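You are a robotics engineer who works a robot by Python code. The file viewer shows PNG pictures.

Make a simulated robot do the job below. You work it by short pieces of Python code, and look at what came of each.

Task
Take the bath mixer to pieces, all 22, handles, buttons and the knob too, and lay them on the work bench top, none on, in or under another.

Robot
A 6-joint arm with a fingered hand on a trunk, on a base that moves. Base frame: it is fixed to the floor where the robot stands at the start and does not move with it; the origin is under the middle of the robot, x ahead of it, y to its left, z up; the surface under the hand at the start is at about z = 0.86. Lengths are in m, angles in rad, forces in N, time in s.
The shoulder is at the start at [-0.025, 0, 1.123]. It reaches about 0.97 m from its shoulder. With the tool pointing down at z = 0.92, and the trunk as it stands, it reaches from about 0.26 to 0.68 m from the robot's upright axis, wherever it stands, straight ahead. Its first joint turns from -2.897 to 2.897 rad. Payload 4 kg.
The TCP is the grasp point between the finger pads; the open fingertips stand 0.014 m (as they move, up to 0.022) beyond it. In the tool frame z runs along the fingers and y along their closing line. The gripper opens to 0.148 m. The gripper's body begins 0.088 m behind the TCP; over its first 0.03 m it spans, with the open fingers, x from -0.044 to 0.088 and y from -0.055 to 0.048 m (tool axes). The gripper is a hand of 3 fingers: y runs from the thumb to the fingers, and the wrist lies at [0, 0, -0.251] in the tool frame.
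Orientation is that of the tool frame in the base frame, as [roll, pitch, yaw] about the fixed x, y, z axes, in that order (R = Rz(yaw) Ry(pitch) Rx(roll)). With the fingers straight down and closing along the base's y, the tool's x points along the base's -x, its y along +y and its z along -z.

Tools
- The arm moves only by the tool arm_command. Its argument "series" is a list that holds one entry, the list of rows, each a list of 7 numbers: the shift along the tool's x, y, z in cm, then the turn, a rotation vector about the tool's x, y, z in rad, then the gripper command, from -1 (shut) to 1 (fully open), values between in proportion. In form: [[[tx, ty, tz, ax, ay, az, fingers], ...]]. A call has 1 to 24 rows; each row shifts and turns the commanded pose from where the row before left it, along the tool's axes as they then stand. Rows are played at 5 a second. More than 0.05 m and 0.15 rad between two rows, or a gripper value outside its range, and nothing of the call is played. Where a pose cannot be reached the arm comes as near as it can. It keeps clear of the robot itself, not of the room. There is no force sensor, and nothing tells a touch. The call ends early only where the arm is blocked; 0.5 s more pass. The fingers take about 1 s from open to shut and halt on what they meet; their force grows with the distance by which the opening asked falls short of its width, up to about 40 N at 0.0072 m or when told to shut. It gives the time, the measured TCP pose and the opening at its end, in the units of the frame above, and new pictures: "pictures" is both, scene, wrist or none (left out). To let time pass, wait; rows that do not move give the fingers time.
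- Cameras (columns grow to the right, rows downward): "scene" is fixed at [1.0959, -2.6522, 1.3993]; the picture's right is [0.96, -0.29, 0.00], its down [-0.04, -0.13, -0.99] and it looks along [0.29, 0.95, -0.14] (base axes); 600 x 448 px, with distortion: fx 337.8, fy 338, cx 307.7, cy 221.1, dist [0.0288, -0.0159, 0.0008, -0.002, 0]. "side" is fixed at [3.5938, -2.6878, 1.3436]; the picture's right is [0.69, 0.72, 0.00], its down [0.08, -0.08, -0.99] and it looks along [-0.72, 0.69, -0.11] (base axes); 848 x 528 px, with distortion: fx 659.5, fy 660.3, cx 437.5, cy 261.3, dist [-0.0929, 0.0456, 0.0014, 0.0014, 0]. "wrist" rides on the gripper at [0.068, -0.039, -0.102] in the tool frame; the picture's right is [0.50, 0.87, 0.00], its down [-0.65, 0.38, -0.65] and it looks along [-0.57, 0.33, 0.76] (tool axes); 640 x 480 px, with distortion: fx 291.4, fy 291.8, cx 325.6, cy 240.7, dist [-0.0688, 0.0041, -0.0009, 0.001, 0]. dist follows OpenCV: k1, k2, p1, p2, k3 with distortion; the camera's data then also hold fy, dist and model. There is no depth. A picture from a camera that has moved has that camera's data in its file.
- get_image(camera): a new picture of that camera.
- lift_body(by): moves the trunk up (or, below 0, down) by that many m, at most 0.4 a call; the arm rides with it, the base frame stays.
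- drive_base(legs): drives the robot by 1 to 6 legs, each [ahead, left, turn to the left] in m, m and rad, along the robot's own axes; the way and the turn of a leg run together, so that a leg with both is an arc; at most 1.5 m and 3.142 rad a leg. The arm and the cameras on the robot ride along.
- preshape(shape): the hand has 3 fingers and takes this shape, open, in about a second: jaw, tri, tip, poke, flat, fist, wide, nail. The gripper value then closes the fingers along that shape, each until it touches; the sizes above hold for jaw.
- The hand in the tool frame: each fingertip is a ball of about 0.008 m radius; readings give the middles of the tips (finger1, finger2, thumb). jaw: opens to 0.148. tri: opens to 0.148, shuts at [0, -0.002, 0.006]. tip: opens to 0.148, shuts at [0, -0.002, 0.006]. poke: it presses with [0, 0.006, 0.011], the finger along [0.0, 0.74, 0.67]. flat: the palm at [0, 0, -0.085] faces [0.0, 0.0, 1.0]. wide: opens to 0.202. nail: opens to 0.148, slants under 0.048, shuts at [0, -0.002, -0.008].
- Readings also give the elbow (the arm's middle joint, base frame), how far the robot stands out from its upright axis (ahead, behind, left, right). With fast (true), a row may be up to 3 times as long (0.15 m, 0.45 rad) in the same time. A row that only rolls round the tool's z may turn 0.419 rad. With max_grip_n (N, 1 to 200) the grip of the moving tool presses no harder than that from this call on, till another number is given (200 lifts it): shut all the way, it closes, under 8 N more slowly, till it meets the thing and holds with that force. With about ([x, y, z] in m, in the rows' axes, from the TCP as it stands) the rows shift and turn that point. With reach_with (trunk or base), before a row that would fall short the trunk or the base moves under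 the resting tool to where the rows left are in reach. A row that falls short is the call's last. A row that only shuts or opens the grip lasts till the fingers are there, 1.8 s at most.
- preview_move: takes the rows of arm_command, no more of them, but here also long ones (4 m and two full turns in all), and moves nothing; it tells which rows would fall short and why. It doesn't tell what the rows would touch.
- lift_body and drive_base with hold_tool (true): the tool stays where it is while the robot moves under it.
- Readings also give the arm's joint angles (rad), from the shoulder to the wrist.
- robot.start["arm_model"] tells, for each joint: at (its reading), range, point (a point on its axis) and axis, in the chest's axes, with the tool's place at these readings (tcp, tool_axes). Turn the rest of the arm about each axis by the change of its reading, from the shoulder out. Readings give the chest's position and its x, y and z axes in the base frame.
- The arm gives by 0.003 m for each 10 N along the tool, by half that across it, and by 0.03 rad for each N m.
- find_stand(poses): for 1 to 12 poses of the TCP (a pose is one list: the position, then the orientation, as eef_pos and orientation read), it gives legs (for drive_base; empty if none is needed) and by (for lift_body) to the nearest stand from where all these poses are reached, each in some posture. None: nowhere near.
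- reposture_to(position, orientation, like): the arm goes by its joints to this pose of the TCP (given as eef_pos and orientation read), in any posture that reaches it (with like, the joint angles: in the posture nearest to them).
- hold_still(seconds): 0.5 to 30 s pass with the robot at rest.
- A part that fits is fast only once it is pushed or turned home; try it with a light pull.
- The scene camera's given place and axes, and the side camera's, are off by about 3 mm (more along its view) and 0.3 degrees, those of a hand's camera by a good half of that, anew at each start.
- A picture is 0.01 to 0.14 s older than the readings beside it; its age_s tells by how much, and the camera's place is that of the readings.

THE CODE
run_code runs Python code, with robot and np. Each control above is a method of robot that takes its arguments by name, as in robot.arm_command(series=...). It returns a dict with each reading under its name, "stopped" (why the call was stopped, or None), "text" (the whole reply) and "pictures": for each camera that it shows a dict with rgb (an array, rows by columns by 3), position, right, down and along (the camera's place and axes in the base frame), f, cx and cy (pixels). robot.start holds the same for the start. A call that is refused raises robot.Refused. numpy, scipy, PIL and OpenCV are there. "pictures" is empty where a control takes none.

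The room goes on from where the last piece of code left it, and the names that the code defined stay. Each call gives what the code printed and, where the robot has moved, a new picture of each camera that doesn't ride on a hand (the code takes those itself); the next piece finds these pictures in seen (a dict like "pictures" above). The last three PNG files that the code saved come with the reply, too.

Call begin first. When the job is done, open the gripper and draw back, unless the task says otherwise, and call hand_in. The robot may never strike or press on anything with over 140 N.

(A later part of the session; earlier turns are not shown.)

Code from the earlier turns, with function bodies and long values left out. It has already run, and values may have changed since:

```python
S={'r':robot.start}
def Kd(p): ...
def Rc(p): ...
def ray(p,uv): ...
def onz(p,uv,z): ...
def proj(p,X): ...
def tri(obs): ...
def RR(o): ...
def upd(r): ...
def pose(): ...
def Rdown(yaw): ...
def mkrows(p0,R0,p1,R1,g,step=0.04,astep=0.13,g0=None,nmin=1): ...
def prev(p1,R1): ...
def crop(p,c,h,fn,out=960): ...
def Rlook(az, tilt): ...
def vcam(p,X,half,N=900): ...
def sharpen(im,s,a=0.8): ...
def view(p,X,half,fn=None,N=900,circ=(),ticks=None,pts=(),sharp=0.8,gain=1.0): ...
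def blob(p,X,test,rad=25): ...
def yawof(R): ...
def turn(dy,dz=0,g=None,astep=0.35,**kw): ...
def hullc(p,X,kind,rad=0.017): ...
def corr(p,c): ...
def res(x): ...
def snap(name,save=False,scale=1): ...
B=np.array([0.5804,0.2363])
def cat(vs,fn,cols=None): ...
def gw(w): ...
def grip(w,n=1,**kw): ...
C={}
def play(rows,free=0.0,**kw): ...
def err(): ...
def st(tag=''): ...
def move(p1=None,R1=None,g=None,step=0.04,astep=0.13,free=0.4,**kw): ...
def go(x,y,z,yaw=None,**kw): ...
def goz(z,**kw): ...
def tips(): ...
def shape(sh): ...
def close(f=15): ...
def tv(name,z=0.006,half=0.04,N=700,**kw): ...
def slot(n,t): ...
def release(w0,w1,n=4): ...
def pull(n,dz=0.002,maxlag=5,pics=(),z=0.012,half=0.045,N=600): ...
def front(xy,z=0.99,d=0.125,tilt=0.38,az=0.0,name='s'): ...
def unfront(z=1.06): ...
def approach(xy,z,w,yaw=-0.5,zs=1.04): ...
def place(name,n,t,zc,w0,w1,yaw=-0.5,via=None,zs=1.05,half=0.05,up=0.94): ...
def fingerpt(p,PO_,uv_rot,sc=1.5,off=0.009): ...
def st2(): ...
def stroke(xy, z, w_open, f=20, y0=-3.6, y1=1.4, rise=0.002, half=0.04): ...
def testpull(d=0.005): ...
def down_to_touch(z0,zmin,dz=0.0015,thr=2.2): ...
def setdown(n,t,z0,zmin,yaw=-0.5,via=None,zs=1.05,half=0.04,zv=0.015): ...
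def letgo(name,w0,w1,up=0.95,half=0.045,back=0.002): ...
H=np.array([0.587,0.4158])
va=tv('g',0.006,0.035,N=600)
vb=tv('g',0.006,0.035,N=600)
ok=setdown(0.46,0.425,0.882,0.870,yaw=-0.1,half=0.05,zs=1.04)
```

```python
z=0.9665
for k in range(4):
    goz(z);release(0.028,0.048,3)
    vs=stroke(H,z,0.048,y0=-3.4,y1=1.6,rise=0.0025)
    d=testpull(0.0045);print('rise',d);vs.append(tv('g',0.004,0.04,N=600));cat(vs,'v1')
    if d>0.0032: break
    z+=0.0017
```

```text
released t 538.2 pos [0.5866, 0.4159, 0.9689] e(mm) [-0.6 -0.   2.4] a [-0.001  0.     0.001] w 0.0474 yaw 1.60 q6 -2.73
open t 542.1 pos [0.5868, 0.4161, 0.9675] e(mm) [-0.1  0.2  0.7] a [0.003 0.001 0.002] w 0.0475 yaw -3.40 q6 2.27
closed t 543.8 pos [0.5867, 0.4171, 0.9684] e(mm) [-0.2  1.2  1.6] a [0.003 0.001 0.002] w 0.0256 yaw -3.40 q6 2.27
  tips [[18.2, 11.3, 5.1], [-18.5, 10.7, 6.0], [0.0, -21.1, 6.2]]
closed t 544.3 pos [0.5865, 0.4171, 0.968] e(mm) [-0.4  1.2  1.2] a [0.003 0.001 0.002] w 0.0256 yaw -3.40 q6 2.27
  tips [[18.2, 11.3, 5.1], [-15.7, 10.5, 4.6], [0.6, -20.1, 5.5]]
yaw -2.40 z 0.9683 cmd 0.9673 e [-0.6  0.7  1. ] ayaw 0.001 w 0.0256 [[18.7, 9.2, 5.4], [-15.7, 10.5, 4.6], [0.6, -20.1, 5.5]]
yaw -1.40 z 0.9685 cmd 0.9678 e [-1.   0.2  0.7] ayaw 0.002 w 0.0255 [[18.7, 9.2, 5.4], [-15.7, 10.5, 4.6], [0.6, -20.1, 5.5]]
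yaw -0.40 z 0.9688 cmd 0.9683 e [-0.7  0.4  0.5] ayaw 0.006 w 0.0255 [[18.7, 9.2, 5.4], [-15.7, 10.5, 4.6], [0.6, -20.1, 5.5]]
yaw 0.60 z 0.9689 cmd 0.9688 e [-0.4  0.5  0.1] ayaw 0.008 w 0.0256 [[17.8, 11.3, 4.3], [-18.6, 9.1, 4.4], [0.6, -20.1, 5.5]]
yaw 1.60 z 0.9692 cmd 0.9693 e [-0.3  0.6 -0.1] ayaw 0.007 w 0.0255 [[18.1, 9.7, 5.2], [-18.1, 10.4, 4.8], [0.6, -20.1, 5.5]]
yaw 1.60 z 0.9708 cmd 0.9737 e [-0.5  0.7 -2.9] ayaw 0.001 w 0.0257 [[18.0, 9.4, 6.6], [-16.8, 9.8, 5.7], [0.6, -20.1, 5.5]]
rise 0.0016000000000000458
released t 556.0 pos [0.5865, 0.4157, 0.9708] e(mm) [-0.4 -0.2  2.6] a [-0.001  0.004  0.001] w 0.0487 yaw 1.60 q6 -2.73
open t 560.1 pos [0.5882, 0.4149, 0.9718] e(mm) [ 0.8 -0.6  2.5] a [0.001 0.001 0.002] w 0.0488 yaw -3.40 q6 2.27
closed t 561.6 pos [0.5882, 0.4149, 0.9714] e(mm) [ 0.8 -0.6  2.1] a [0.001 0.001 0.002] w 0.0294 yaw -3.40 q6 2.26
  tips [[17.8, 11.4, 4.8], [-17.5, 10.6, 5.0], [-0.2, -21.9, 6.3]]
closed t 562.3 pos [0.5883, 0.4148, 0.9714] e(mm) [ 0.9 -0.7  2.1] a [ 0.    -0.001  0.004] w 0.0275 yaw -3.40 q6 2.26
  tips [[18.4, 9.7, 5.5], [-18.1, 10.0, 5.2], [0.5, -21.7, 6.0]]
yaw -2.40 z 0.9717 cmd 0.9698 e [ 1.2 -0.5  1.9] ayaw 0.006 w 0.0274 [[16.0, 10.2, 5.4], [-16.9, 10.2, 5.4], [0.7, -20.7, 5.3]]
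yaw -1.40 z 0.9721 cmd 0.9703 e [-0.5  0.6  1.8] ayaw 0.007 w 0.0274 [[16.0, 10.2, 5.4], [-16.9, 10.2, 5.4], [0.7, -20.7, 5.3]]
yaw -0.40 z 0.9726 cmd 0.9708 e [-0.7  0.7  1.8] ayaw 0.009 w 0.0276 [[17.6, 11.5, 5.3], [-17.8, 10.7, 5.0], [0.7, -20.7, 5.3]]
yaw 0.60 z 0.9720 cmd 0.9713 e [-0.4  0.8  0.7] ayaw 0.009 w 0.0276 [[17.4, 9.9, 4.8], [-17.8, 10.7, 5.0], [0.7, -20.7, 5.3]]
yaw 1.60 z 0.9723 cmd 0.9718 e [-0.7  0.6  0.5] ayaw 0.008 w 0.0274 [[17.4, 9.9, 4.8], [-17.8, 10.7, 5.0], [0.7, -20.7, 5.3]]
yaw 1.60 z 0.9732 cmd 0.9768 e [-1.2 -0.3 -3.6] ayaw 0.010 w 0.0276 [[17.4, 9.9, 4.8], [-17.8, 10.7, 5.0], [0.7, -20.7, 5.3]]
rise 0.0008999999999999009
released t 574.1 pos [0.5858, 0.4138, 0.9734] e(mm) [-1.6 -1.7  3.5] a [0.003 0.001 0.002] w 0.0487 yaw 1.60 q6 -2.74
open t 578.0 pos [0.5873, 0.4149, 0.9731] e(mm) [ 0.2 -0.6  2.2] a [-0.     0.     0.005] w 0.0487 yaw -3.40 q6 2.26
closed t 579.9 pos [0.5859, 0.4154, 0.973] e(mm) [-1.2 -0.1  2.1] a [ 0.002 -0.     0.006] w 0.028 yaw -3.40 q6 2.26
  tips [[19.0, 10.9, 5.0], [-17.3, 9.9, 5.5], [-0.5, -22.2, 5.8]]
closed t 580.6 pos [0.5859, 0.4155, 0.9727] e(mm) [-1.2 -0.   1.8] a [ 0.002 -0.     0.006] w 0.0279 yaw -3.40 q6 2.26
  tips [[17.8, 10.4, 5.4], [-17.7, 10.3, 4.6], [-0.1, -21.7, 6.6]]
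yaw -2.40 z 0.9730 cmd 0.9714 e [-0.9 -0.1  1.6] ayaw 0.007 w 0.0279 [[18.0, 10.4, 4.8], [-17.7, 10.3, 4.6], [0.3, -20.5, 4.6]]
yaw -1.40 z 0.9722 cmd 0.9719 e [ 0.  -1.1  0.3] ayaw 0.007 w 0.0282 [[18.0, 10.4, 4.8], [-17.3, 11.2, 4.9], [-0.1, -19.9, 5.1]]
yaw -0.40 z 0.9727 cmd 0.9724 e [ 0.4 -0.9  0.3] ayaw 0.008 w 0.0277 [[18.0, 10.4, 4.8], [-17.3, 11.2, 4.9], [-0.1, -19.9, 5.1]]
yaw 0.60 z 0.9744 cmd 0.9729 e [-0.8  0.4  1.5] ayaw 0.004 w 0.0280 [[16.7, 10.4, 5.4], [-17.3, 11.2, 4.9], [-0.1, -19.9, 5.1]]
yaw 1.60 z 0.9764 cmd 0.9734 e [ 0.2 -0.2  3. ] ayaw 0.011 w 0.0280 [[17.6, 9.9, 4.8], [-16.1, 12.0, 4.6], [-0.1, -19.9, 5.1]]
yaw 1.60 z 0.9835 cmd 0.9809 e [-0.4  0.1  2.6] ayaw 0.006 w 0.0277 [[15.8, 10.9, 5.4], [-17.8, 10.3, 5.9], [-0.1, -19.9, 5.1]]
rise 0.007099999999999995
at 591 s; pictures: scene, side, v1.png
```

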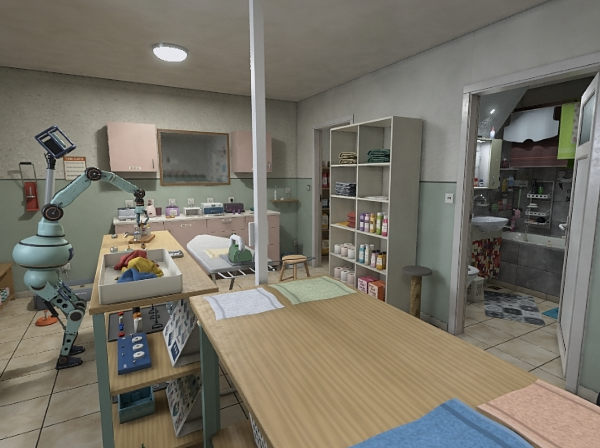

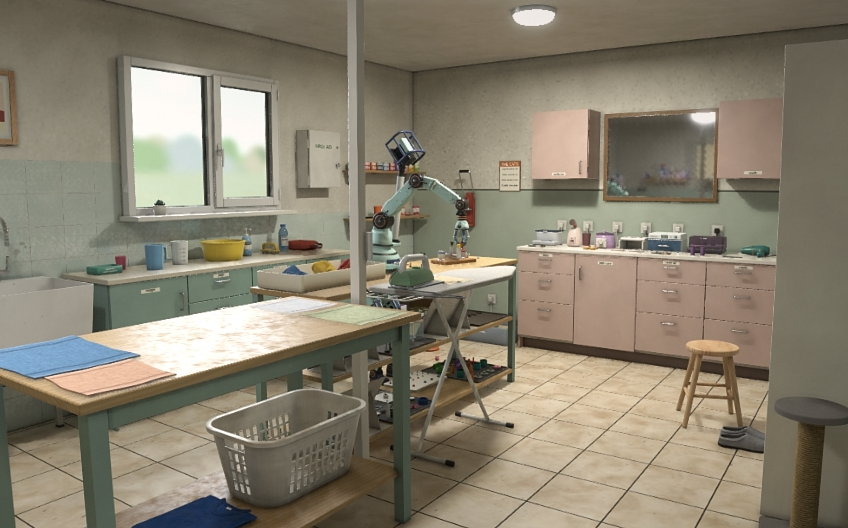

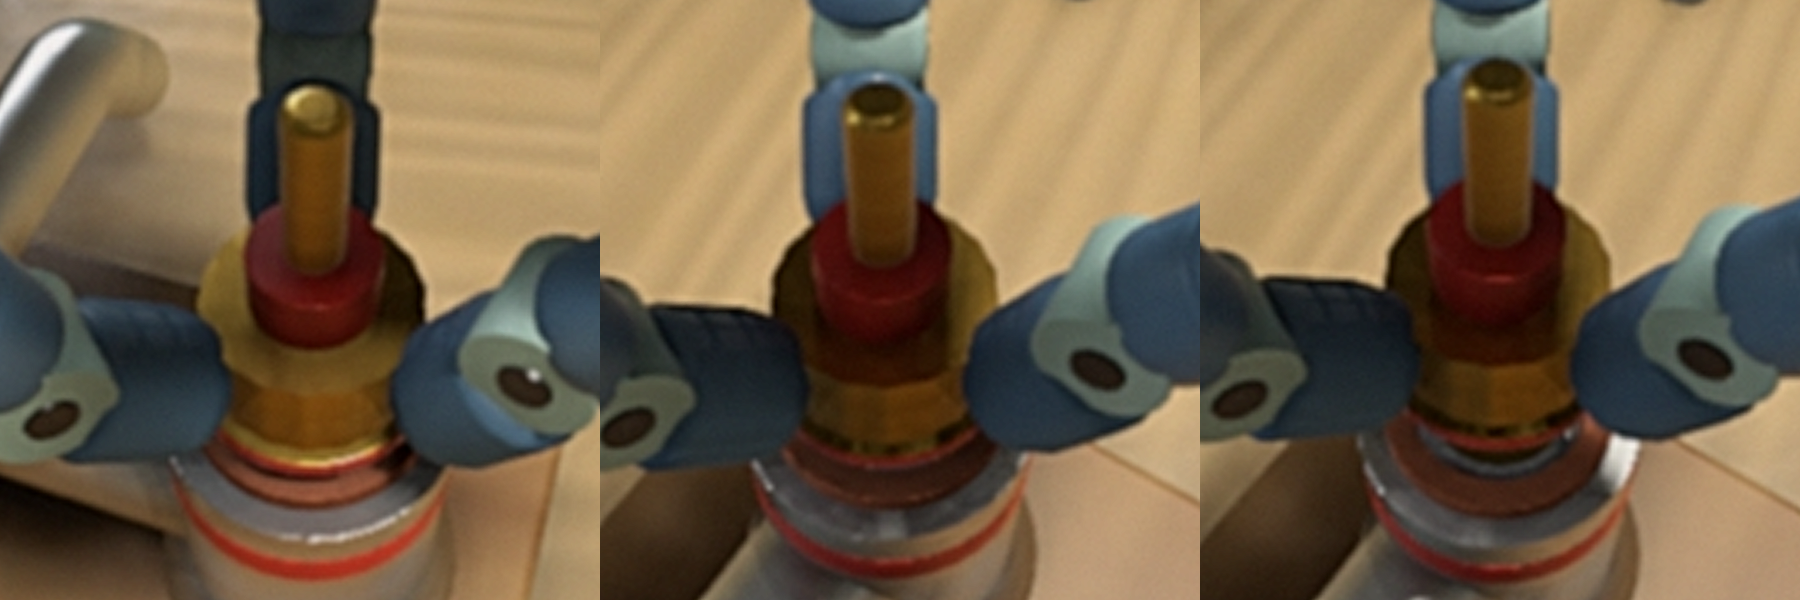

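```python
goz(1.01,step=0.003);close(12);goz(1.04,step=0.005);st2()
v1=tv('g',0.02,0.05,N=600)
ok=setdown(0.66,0.425,0.890,0.876,yaw=-0.1,half=0.05,zs=1.04)
if ok:
    letgo('hot headgear',0.028,0.056,back=0.003,half=0.05,up=0.96)
    goz(1.02);approach(H,0.9635,0.024,zs=1.02)
    close(5)
    v2=tv('g',0.012,0.035,N=600)
    for i in range(4): goz(C['p'][2]+0.003);st2()
    cat([v1,v2,tv('g',0.018,0.035,N=600)],'v1')
```

```text
closed t 594.7 pos [0.587, 0.4166, 1.0125] e(mm) [-0.1  1.1  2.5] a [-0.002 -0.005  0.006] w 0.0279 yaw 1.60 q6 -2.74
  tips [[17.1, 10.9, 4.9], [-16.9, 10.5, 5.1], [-0.1, -19.9, 5.1]]
yaw 1.60 z 1.0425 cmd 1.0400 e [-0.8 -0.1  2.5] ayaw 0.006 w 0.0282 [[17.1, 10.9, 4.9], [-16.9, 10.5, 5.1], [-0.1, -19.9, 5.1]]
touch ['0.8907/2.1', '0.8877/0.6', '0.8868/1.2', '0.8864/2.3', '0.8860/3.4', '0.8844/3.3', '0.8841/4.5'] w 0.0286
released t 608.6 pos [0.5548, 0.5547, 0.8829] e(mm) [0.2 0.1 0.3] a [ 0.001 -0.002  0.002] w 0.0546 yaw -0.09 q6 -0.79
at t 616.1 pos [0.5875, 0.4167, 0.9649] e(mm) [0.5 0.9 1.4] a [-0.001 -0.004  0.001] w 0.0236 yaw -0.50 q6 -0.62
closed t 617.4 pos [0.5873, 0.4167, 0.9652] e(mm) [0.3 0.9 1.7] a [ 0.001 -0.004 -0.001] w 0.004 yaw -0.50 q6 -0.62
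  tips [[8.6, 4.6, 5.8], [-7.7, 3.9, 6.1], [0.1, -9.9, 5.6]]
yaw -0.50 z 0.9679 cmd 0.9665 e [-0.7 -0.9  1.4] ayaw -0.001 w 0.0040 [[8.6, 4.6, 5.8], [-7.7, 3.9, 6.1], [0.1, -9.9, 5.6]]
yaw -0.50 z 0.9706 cmd 0.9695 e [-1.   0.6  1.1] ayaw -0.001 w 0.0040 [[8.6, 4.6, 5.8], [-7.7, 3.9, 6.1], [0.1, -9.9, 5.6]]
yaw -0.50 z 0.9717 cmd 0.9725 e [ 0.8 -0.5 -0.8] ayaw 0.001 w 0.0040 [[8.6, 4.6, 5.8], [-7.7, 3.9, 6.1], [0.1, -9.9, 5.6]]
yaw -0.50 z 0.9750 cmd 0.9755 e [ 0.4 -0.5 -0.5] ayaw 0.001 w 0.0040 [[8.6, 4.6, 5.8], [-7.7, 3.9, 6.1], [0.1, -9.9, 5.6]]
at 619 s; pictures: scene, side, v0.png, v1.png
```

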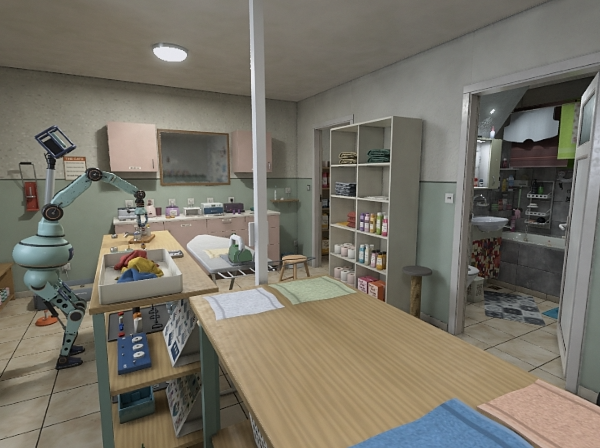

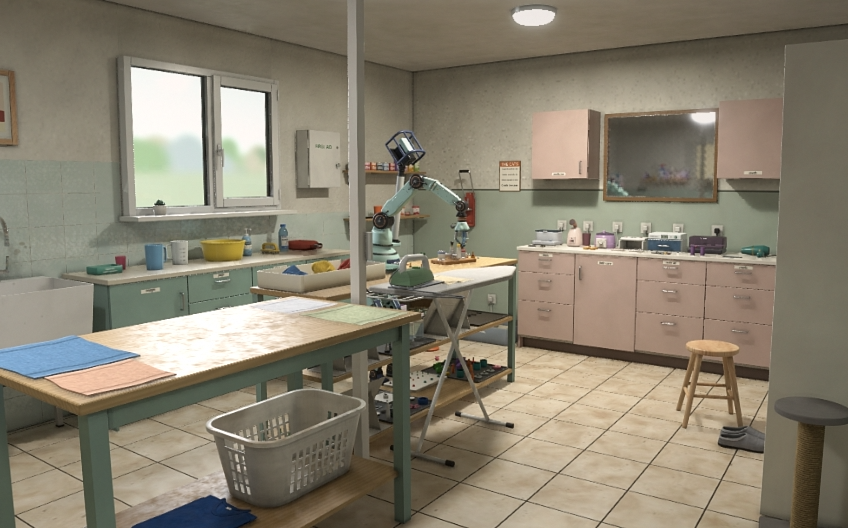

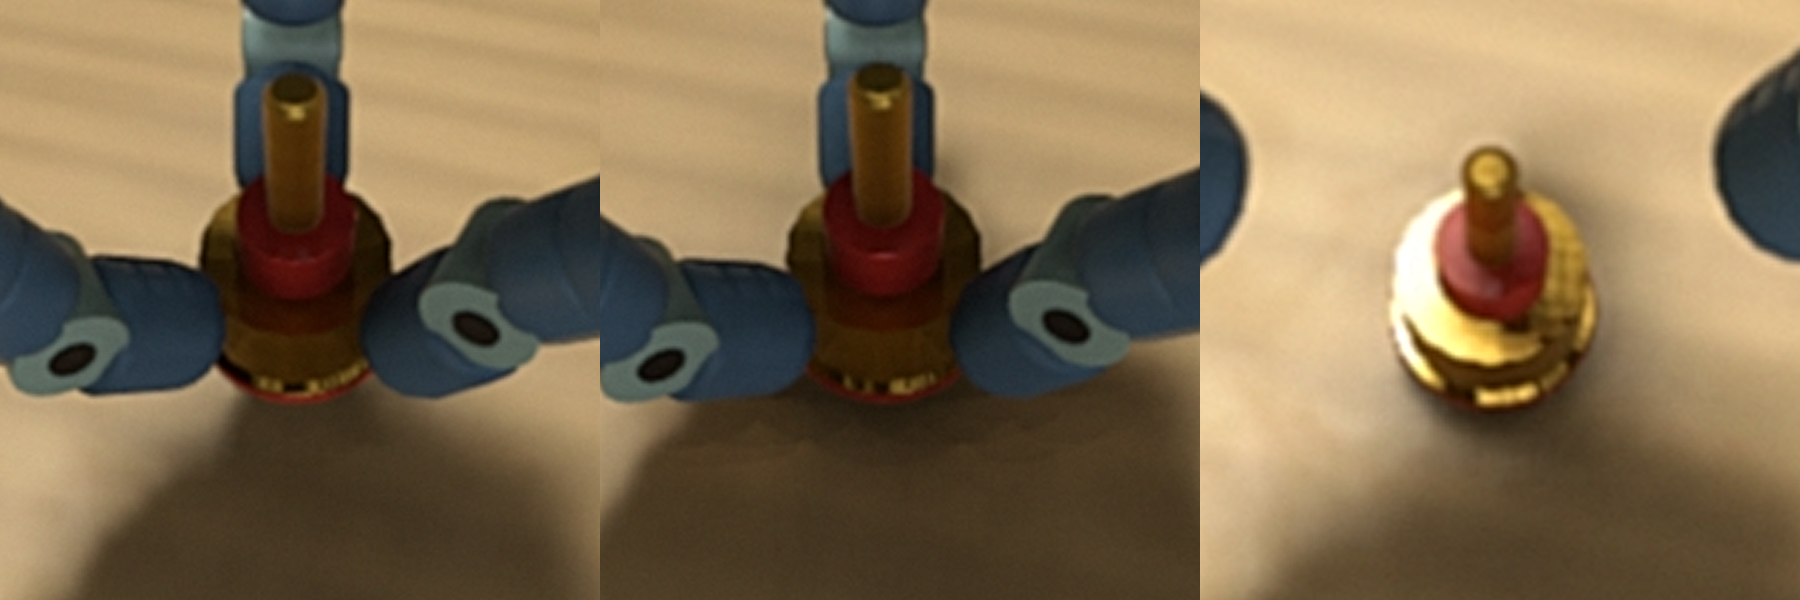

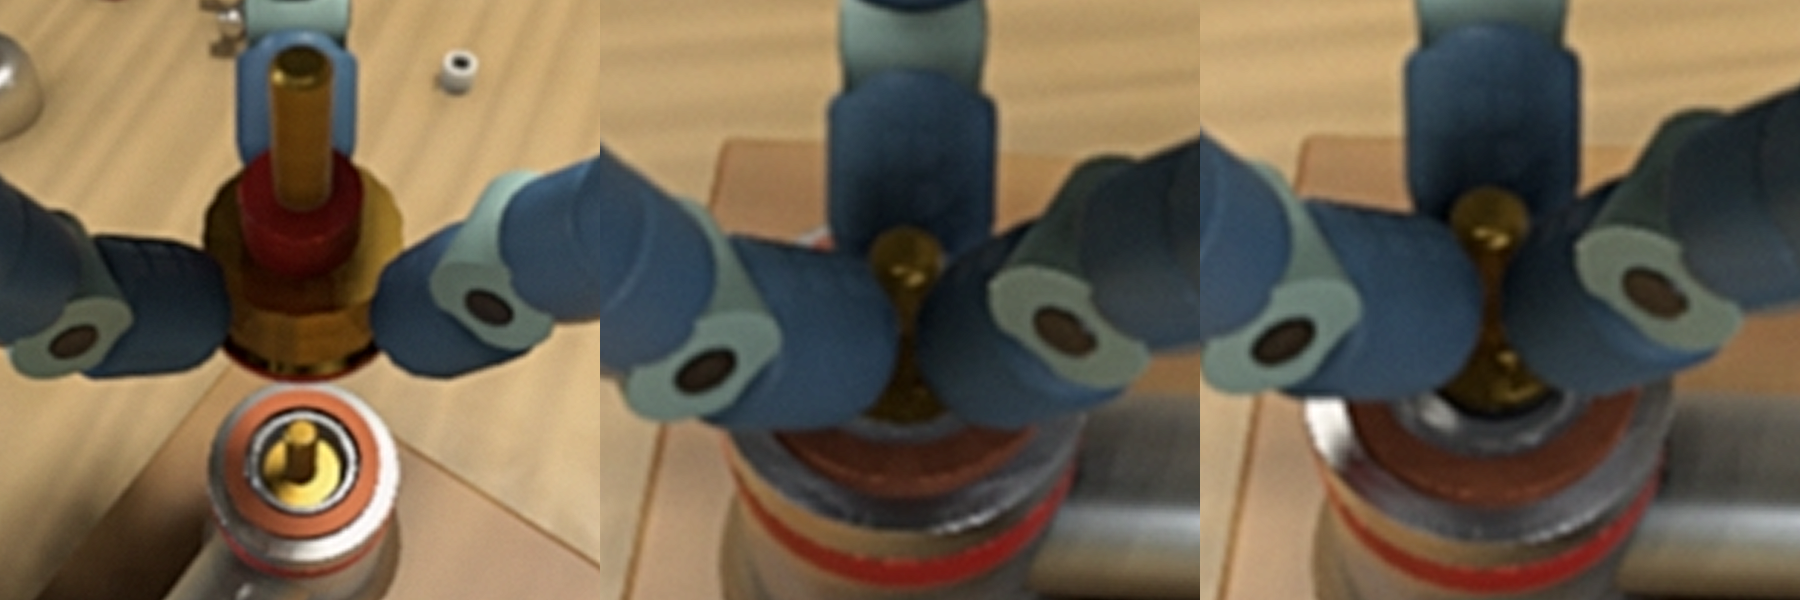

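```python
goz(1.0,step=0.005)
ok=setdown(0.555,0.425,0.894,0.880,yaw=-0.1,half=0.04,zs=1.01)
if ok:
    letgo('hot jumper',0.005,0.03,back=0.003)
    goz(1.03);shape('nail');grip(0.046)
    go(*H,1.02,-0.8);go(*H,0.965,step=0.02);go(*H,0.952,step=0.01);go(*H,0.9425,step=0.005,free=0);st();print(tips())
    va=tv('g',-0.003,0.04,N=600)
    close(4)
    for i in range(3): goz(C['p'][2]+0.002);st2()
    vb=tv('g',-0.003,0.04,N=600)
    for i in range(3): goz(C['p'][2]+0.004);st2()
    cat([va,vb,tv('g',0.003,0.04,N=600)],'v1')
```

```text
touch ['0.8920/-0.3', '0.8922/1.4', '0.8904/1.1', '0.8891/1.3', '0.8876/1.3', '0.8871/2.3', '0.8875/4.2'] w 0.0042
released t 631.6 pos [0.4528, 0.5322, 0.8868] e(mm) [-0.7  0.2  0.5] a [ 0.001 -0.001 -0.002] w 0.0283 yaw -0.10 q6 -0.66
 t 641.8 pos [0.5862, 0.4167, 0.9423] e(mm) [-0.8  0.9 -0.2] a [-0.005  0.     0.002] w 0.0479 yaw -0.80 q6 -0.33
[[0.5787 0.4469 0.9505]
 [0.6174 0.4085 0.9506]
 [0.5646 0.3952 0.9498]]
closed t 642.9 pos [0.5869, 0.4152, 0.9417] e(mm) [-0.1 -0.6 -0.8] a [-0.002  0.     0.002] w 0.04 yaw -0.80 q6 -0.33
  tips [[25.9, 14.3, -8.8], [-22.9, 13.6, -8.1], [0.1, -28.2, -8.2]]
yaw -0.80 z 0.9421 cmd 0.9445 e [-0.3 -0.6 -2.4] ayaw 0.002 w 0.0398 [[25.9, 14.3, -8.8], [-24.1, 14.6, -8.3], [0.1, -28.2, -8.2]]
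yaw -0.80 z 0.9460 cmd 0.9465 e [ 0.   0.  -0.5] ayaw 0.002 w 0.0356 [[21.4, 12.5, -9.3], [-20.2, 11.2, -9.9], [0.1, -24.6, -9.7]]
yaw -0.80 z 0.9489 cmd 0.9485 e [ 0.3 -1.5  0.4] ayaw 0.002 w 0.0314 [[20.1, 12.4, -8.1], [-20.7, 11.8, -8.0], [-0.1, -23.5, -8.2]]
yaw -0.80 z 0.9521 cmd 0.9525 e [ 0.6  0.6 -0.4] ayaw 0.002 w 0.0311 [[20.7, 11.8, -8.5], [-20.1, 11.7, -7.8], [-0.1, -23.5, -8.2]]
yaw -0.80 z 0.9569 cmd 0.9565 e [ 0.2 -0.4  0.4] ayaw 0.002 w 0.0312 [[20.7, 11.8, -8.5], [-20.7, 12.2, -7.0], [-0.1, -23.5, -8.2]]
yaw -0.80 z 0.9600 cmd 0.9605 e [ 0.9  0.1 -0.5] ayaw 0.002 w 0.0312 [[20.7, 11.8, -8.5], [-20.7, 12.2, -7.0], [-0.1, -23.5, -8.2]]
at 647 s; pictures: scene, side, v0.png, v1.png
```

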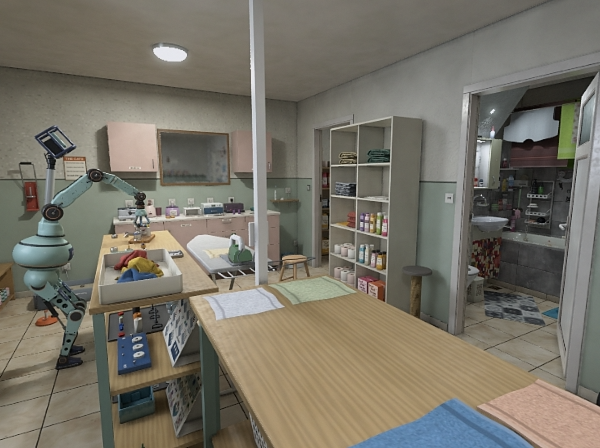

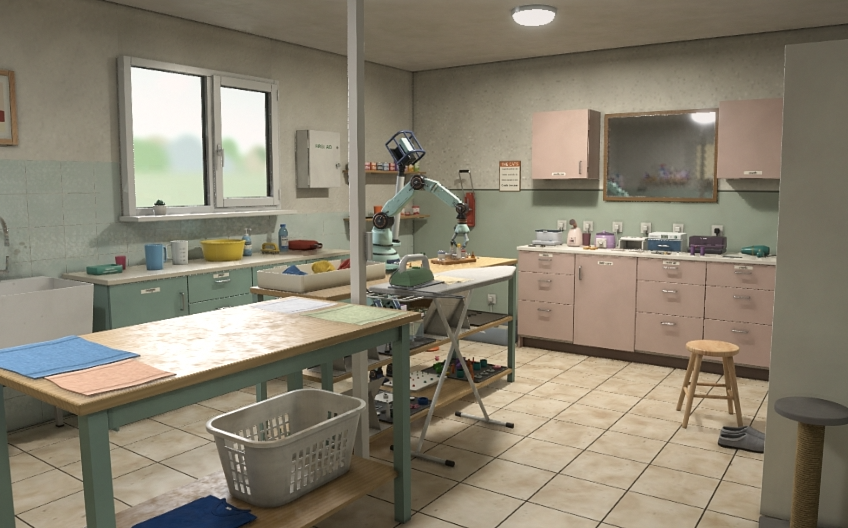

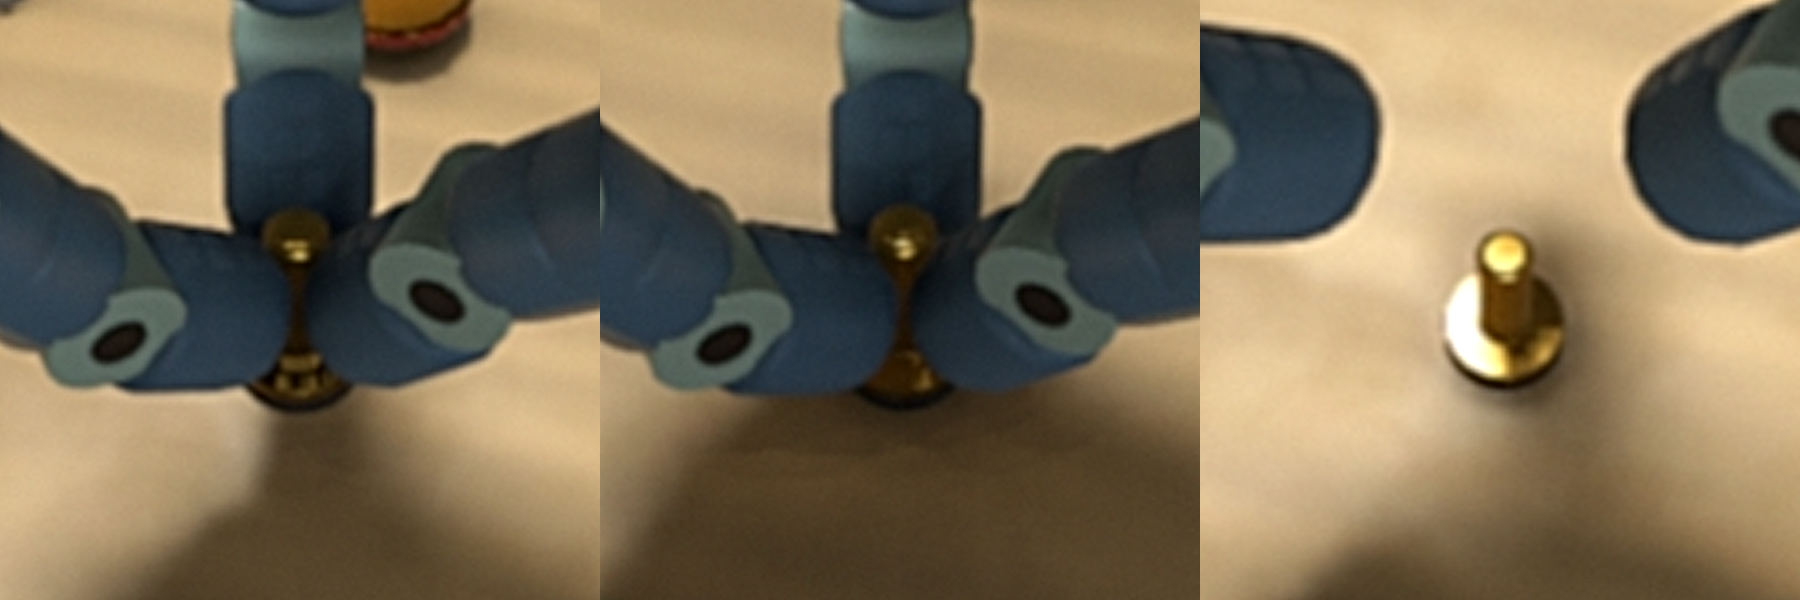

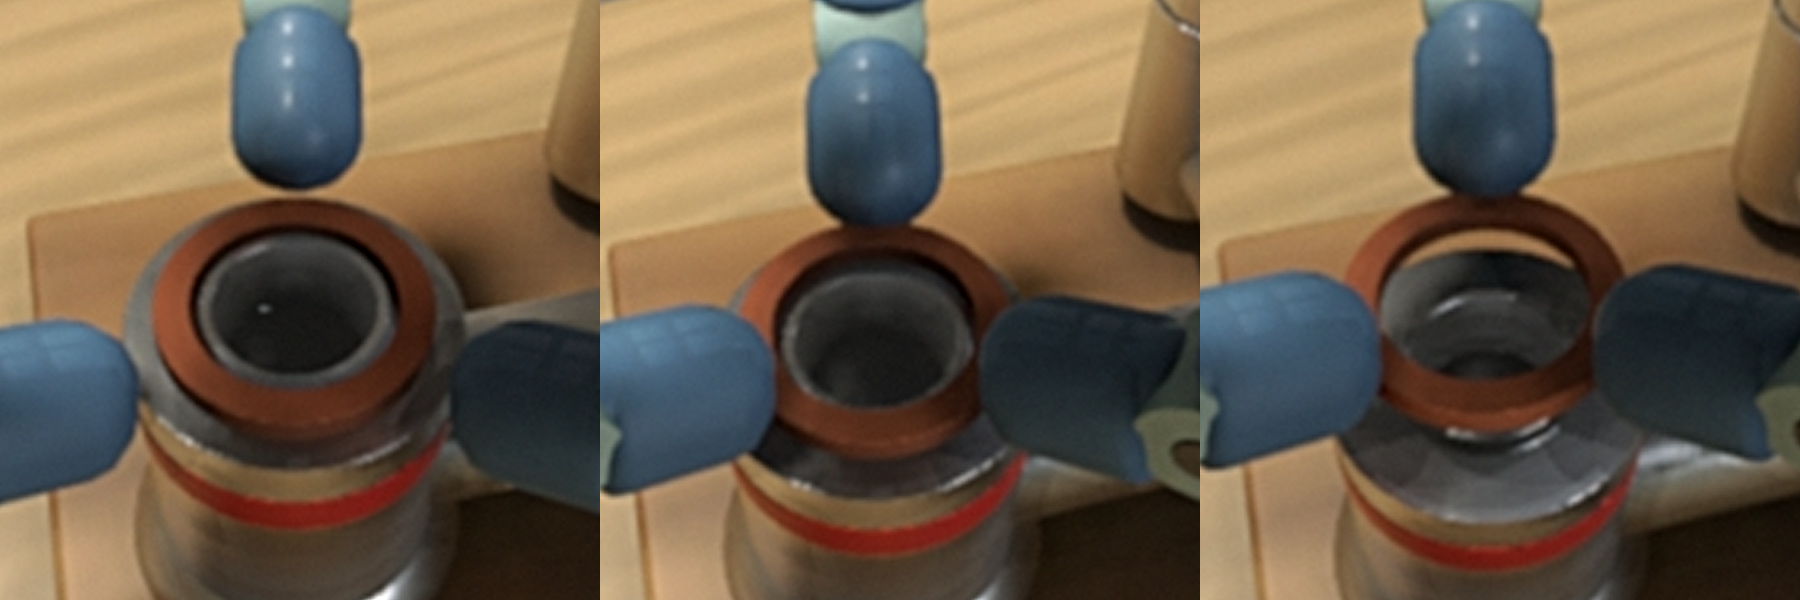

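```python
goz(1.0,step=0.008)
s_=S['slot']=slot(0.47,0.335)
go(0.47,0.43,1.0,-0.4,step=0.015,astep=0.08);go(*s_,0.96,0.0,step=0.015,astep=0.08);go(*s_,0.89,step=0.015)
S['va']=tv('g',0.0,0.04,N=600)
ok=down_to_touch(0.867,0.855)
S['vb']=tv('g',0.0,0.04,N=600)
if ok: 
    letgo('hot washer',0.033,0.047,back=0.0035)
    goz(1.06);shape('tip');grip(0.07)
    D_=(B+H)/2;Y=D_+0.06*np.array([0.9993,-0.037]);print(D_,Y)
    go(*D_,1.05,-0.5);go(*D_,1.03);st()
    p=snap('d1');v1=view(p,[*D_,0.975],0.04,N=800,ticks=(*D_,0.94,1.0,0.02),circ=[(*D_,0.961,0.0155),(*D_,0.997,0.0105)])
    go(*Y,1.04);go(*Y,1.03,1.0);st()
    p=snap('y1');v2=view(p,[*Y,0.965],0.04,N=800,ticks=(*Y,0.93,0.99,0.02),circ=[(*Y,0.987,0.0095)])
    cat([v1,v2],'v1')
else: cat([S['va'],S['vb']],'v0')
```

```text
touch ['0.8648/-0.7', '0.8629/-1.1', '0.8616/-0.9', '0.8619/0.9', '0.8614/1.9', '0.8610/3.0'] w 0.0334
released t 660.6 pos [0.3908, 0.4263, 0.861] e(mm) [ 2.4 -0.4 -0.5] a [-0.001  0.001 -0.   ] w 0.0473 yaw -0.00 q6 -0.79
[0.5837 0.3261] [0.6437 0.3238]
 t 669.2 pos [0.5857, 0.327, 1.0307] e(mm) [1.2 0.6 0.4] a [ 0.001 -0.002  0.002] w 0.0702 yaw -0.50 q6 -0.80
 t 672.1 pos [0.6421, 0.3231, 1.0295] e(mm) [-0.9 -0.4 -0.3] a [ 0.002  0.001 -0.001] w 0.0702 yaw 1.00 q6 -2.33
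at 672 s; pictures: scene, side, v0.png, v1.png
```

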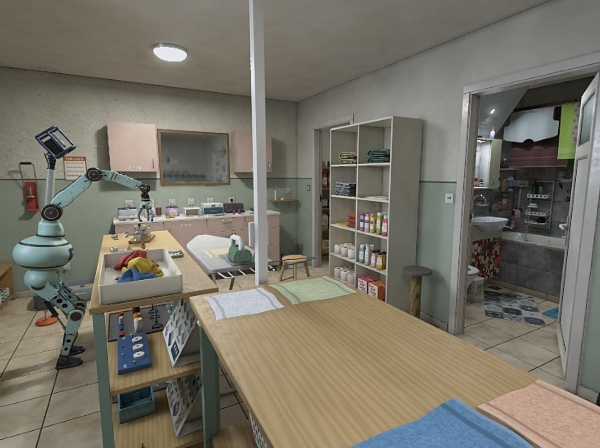

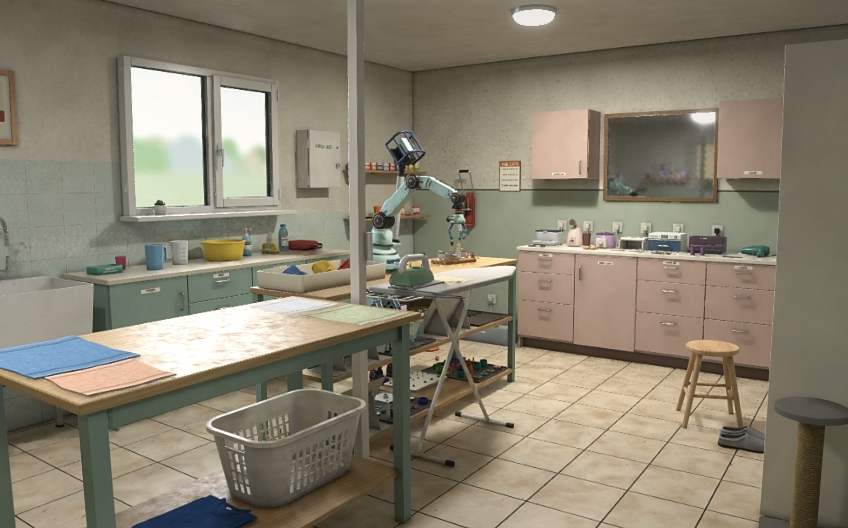

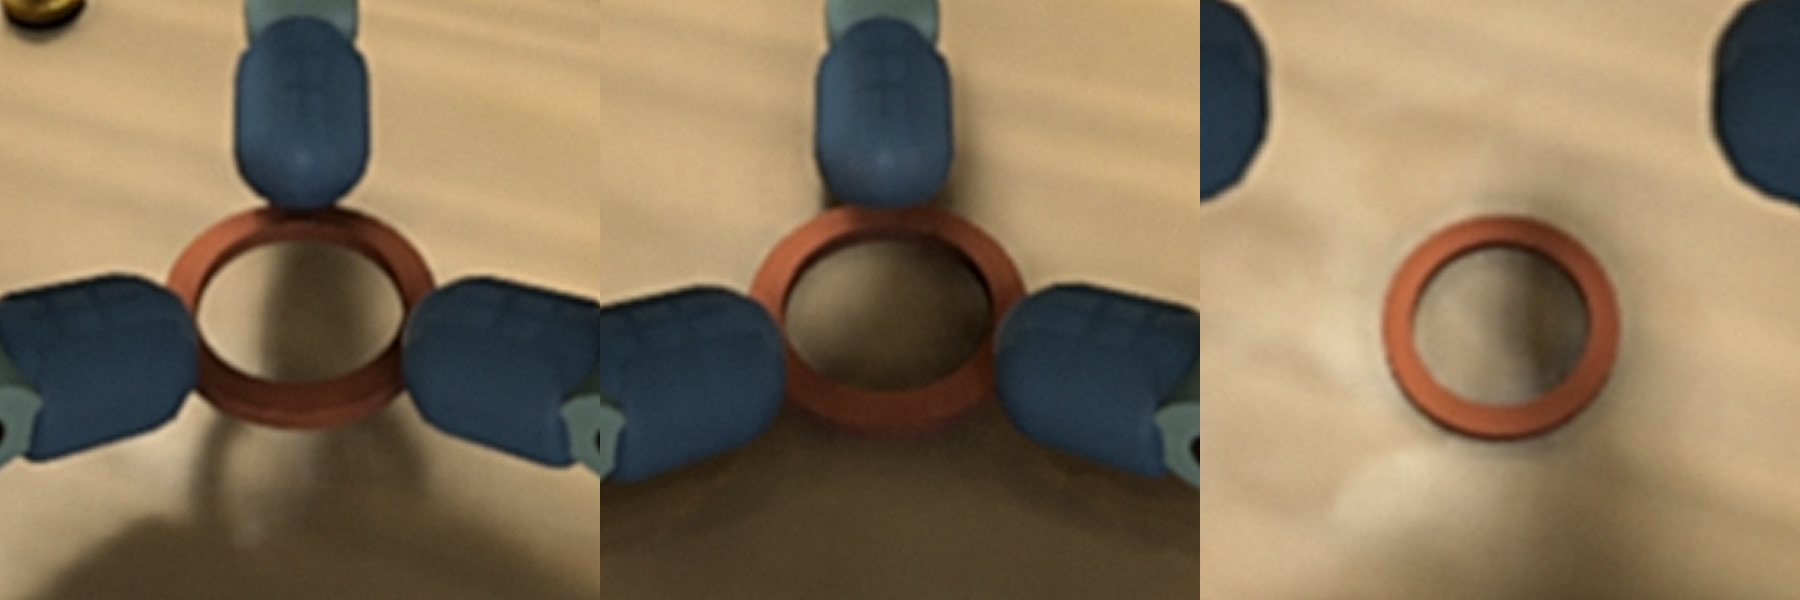

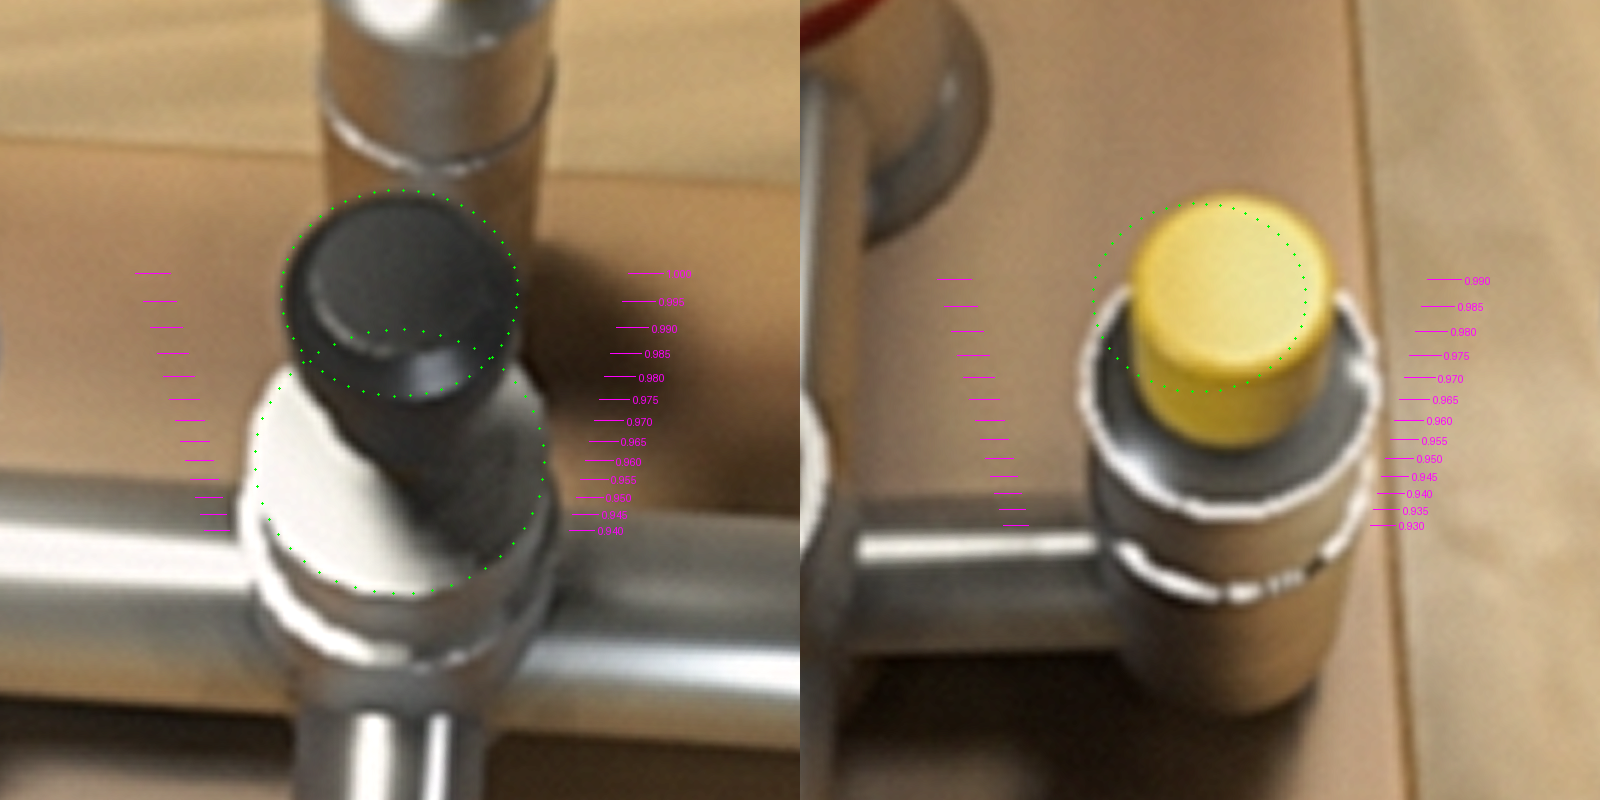

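```python
Y=np.array([0.6466,0.3237])
goz(1.06)
M=(Y+D_)/2
p=front(M,z=1.0,d=0.12,az=np.pi/2-0.037,name='s3',tilt=0.4)
v1=view(p,[*D_,0.965],0.045,N=900,ticks=(*D_,0.93,1.0,0.02),circ=[(*D_,0.961,0.0155),(*D_,0.997,0.0105)])
v2=view(p,[*Y,0.965],0.045,N=900,ticks=(*Y,0.93,0.99,0.02),circ=[(*Y,0.987,0.009)])
cat([v1,v2],'v1')
```

```text
t 676.8 pos [0.6106, 0.2043, 0.9998] e(mm) [-0.1 -0.4 -0.1] a [-0.001  0.002  0.   ] w 0.1475 yaw 0.97 q6 -3.02
at 677 s; pictures: scene, side, v1.png
```

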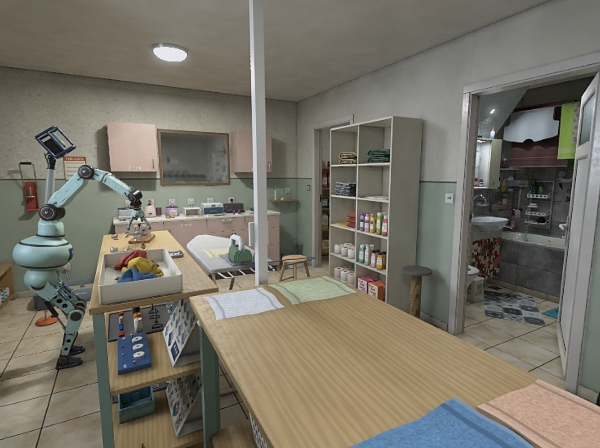

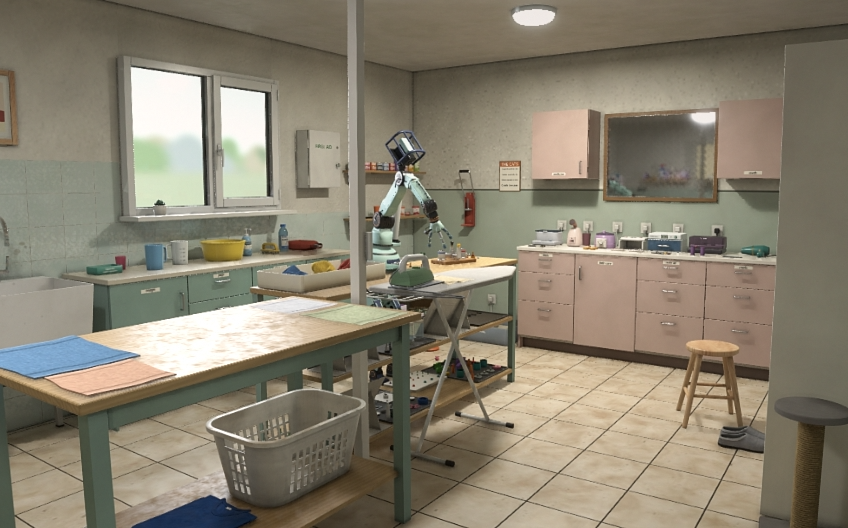

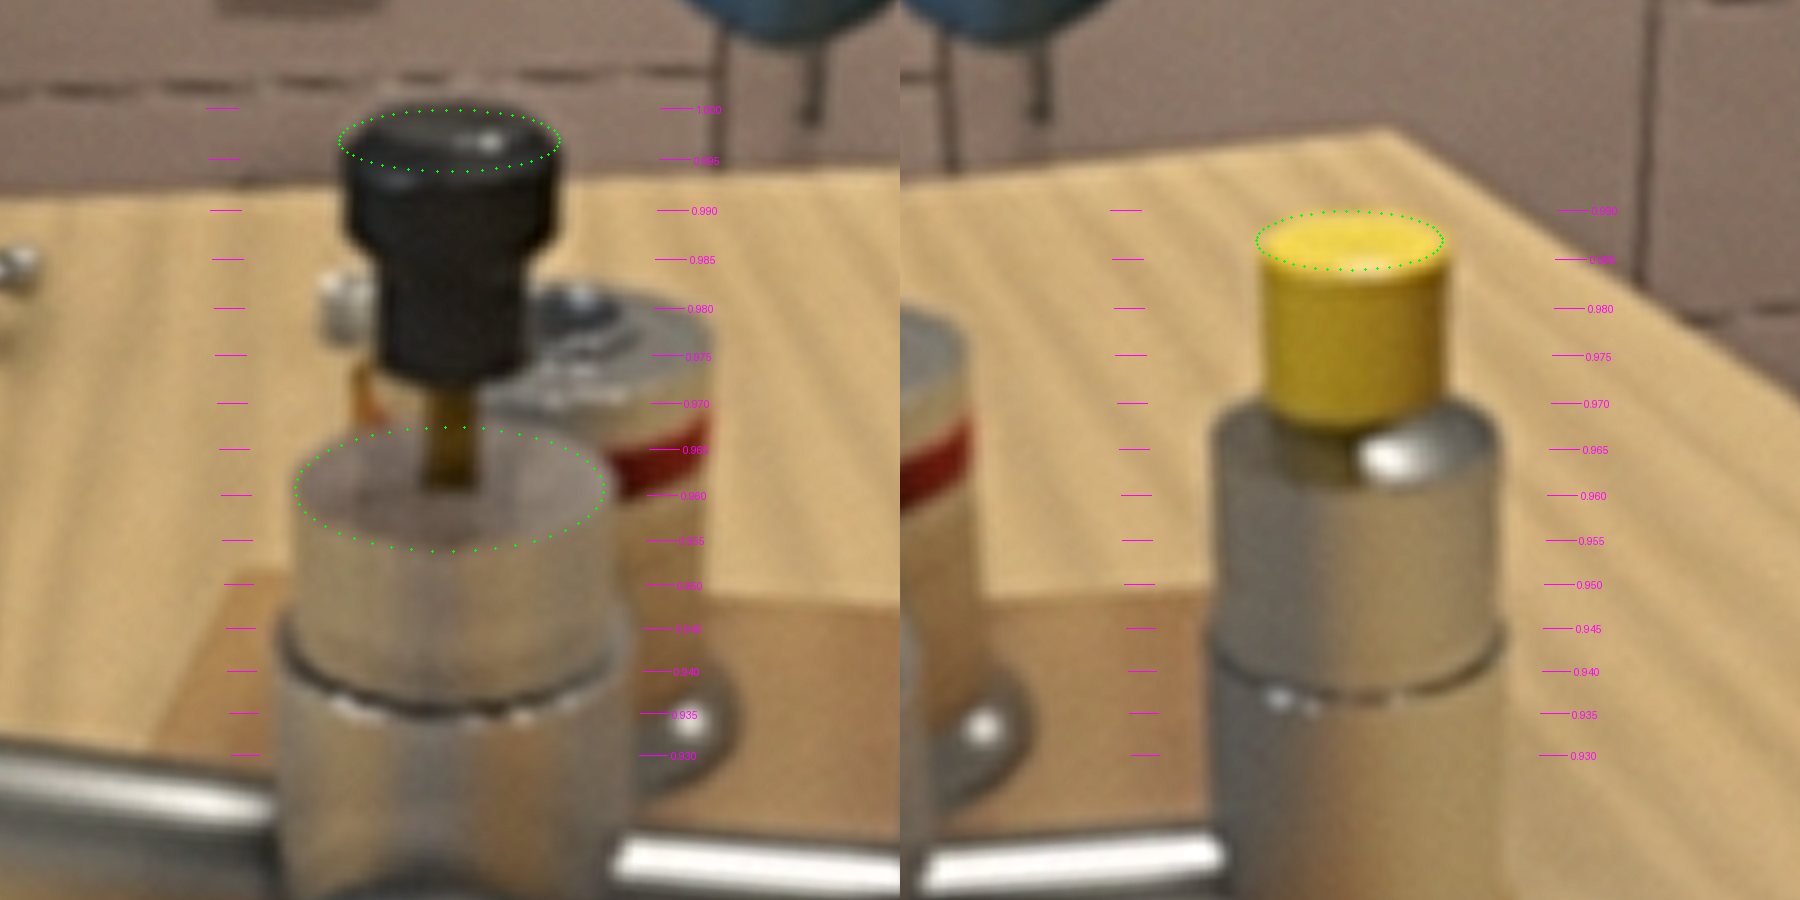

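```python
Y=np.array([0.647,0.3237]);D_=np.array([0.5839,0.3261])
move([*C['p'][:2],1.06],Rdown(0.97))
approach(D_,0.998,0.04,yaw=0.5,zs=1.05)
close(7);va=tv('g',0.02,0.04,N=600);cat([va],'v0');close(14)
pull(6,dz=0.002,maxlag=4,pics=(1,3,5),z=0.02,half=0.04)
```

```text
at t 685.9 pos [0.5833, 0.3281, 0.998] e(mm) [-0.6  2.  -0. ] a [0.003 0.003 0.001] w 0.0403 yaw 0.50 q6 -1.80
closed t 687.5 pos [0.5834, 0.3279, 0.9977] e(mm) [-0.5  1.8 -0.3] a [0.003 0.003 0.001] w 0.0186 yaw 0.50 q6 -1.80
  tips [[14.6, 8.5, 5.9], [-14.5, 8.0, 4.9], [-0.1, -14.5, 6.5]]
closed t 688.2 pos [0.5834, 0.3279, 0.9977] e(mm) [-0.5  1.8 -0.3] a [0.003 0.003 0.001] w 0.0182 yaw 0.50 q6 -1.80
  tips [[13.5, 8.9, 5.1], [-14.2, 8.0, 6.4], [0.4, -14.9, 4.5]]
  cmd 1.0000 e [0.4 1.3 0.2] w 0.0182 [[13.5, 8.9, 5.1], [-14.2, 8.0, 6.4], [0.4, -14.9, 4.5]]
  cmd 1.0020 e [-0.4  1.7 -1.2] w 0.0182 [[13.5, 8.9, 5.1], [-14.2, 8.0, 6.4], [0.4, -14.9, 4.5]]
  cmd 1.0040 e [-1.3  0.5  1.1] w 0.0182 [[13.5, 8.9, 5.1], [-14.2, 8.0, 6.4], [0.4, -14.9, 4.5]]
  cmd 1.0060 e [-0.3  0.9 -0.1] w 0.0182 [[13.5, 8.9, 5.1], [-14.2, 8.0, 6.4], [0.4, -14.9, 4.5]]
  cmd 1.0080 e [-0.5  1.4  0.5] w 0.0182 [[13.5, 8.9, 5.1], [-14.2, 8.0, 6.4], [0.4, -14.9, 4.5]]
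  cmd 1.0100 e [-1.9  1.7  0.6] w 0.0182 [[13.5, 8.9, 5.1], [-14.2, 8.0, 6.4], [0.4, -14.9, 4.5]]
at 692 s; pictures: scene, side, v0.png, v1.png
```

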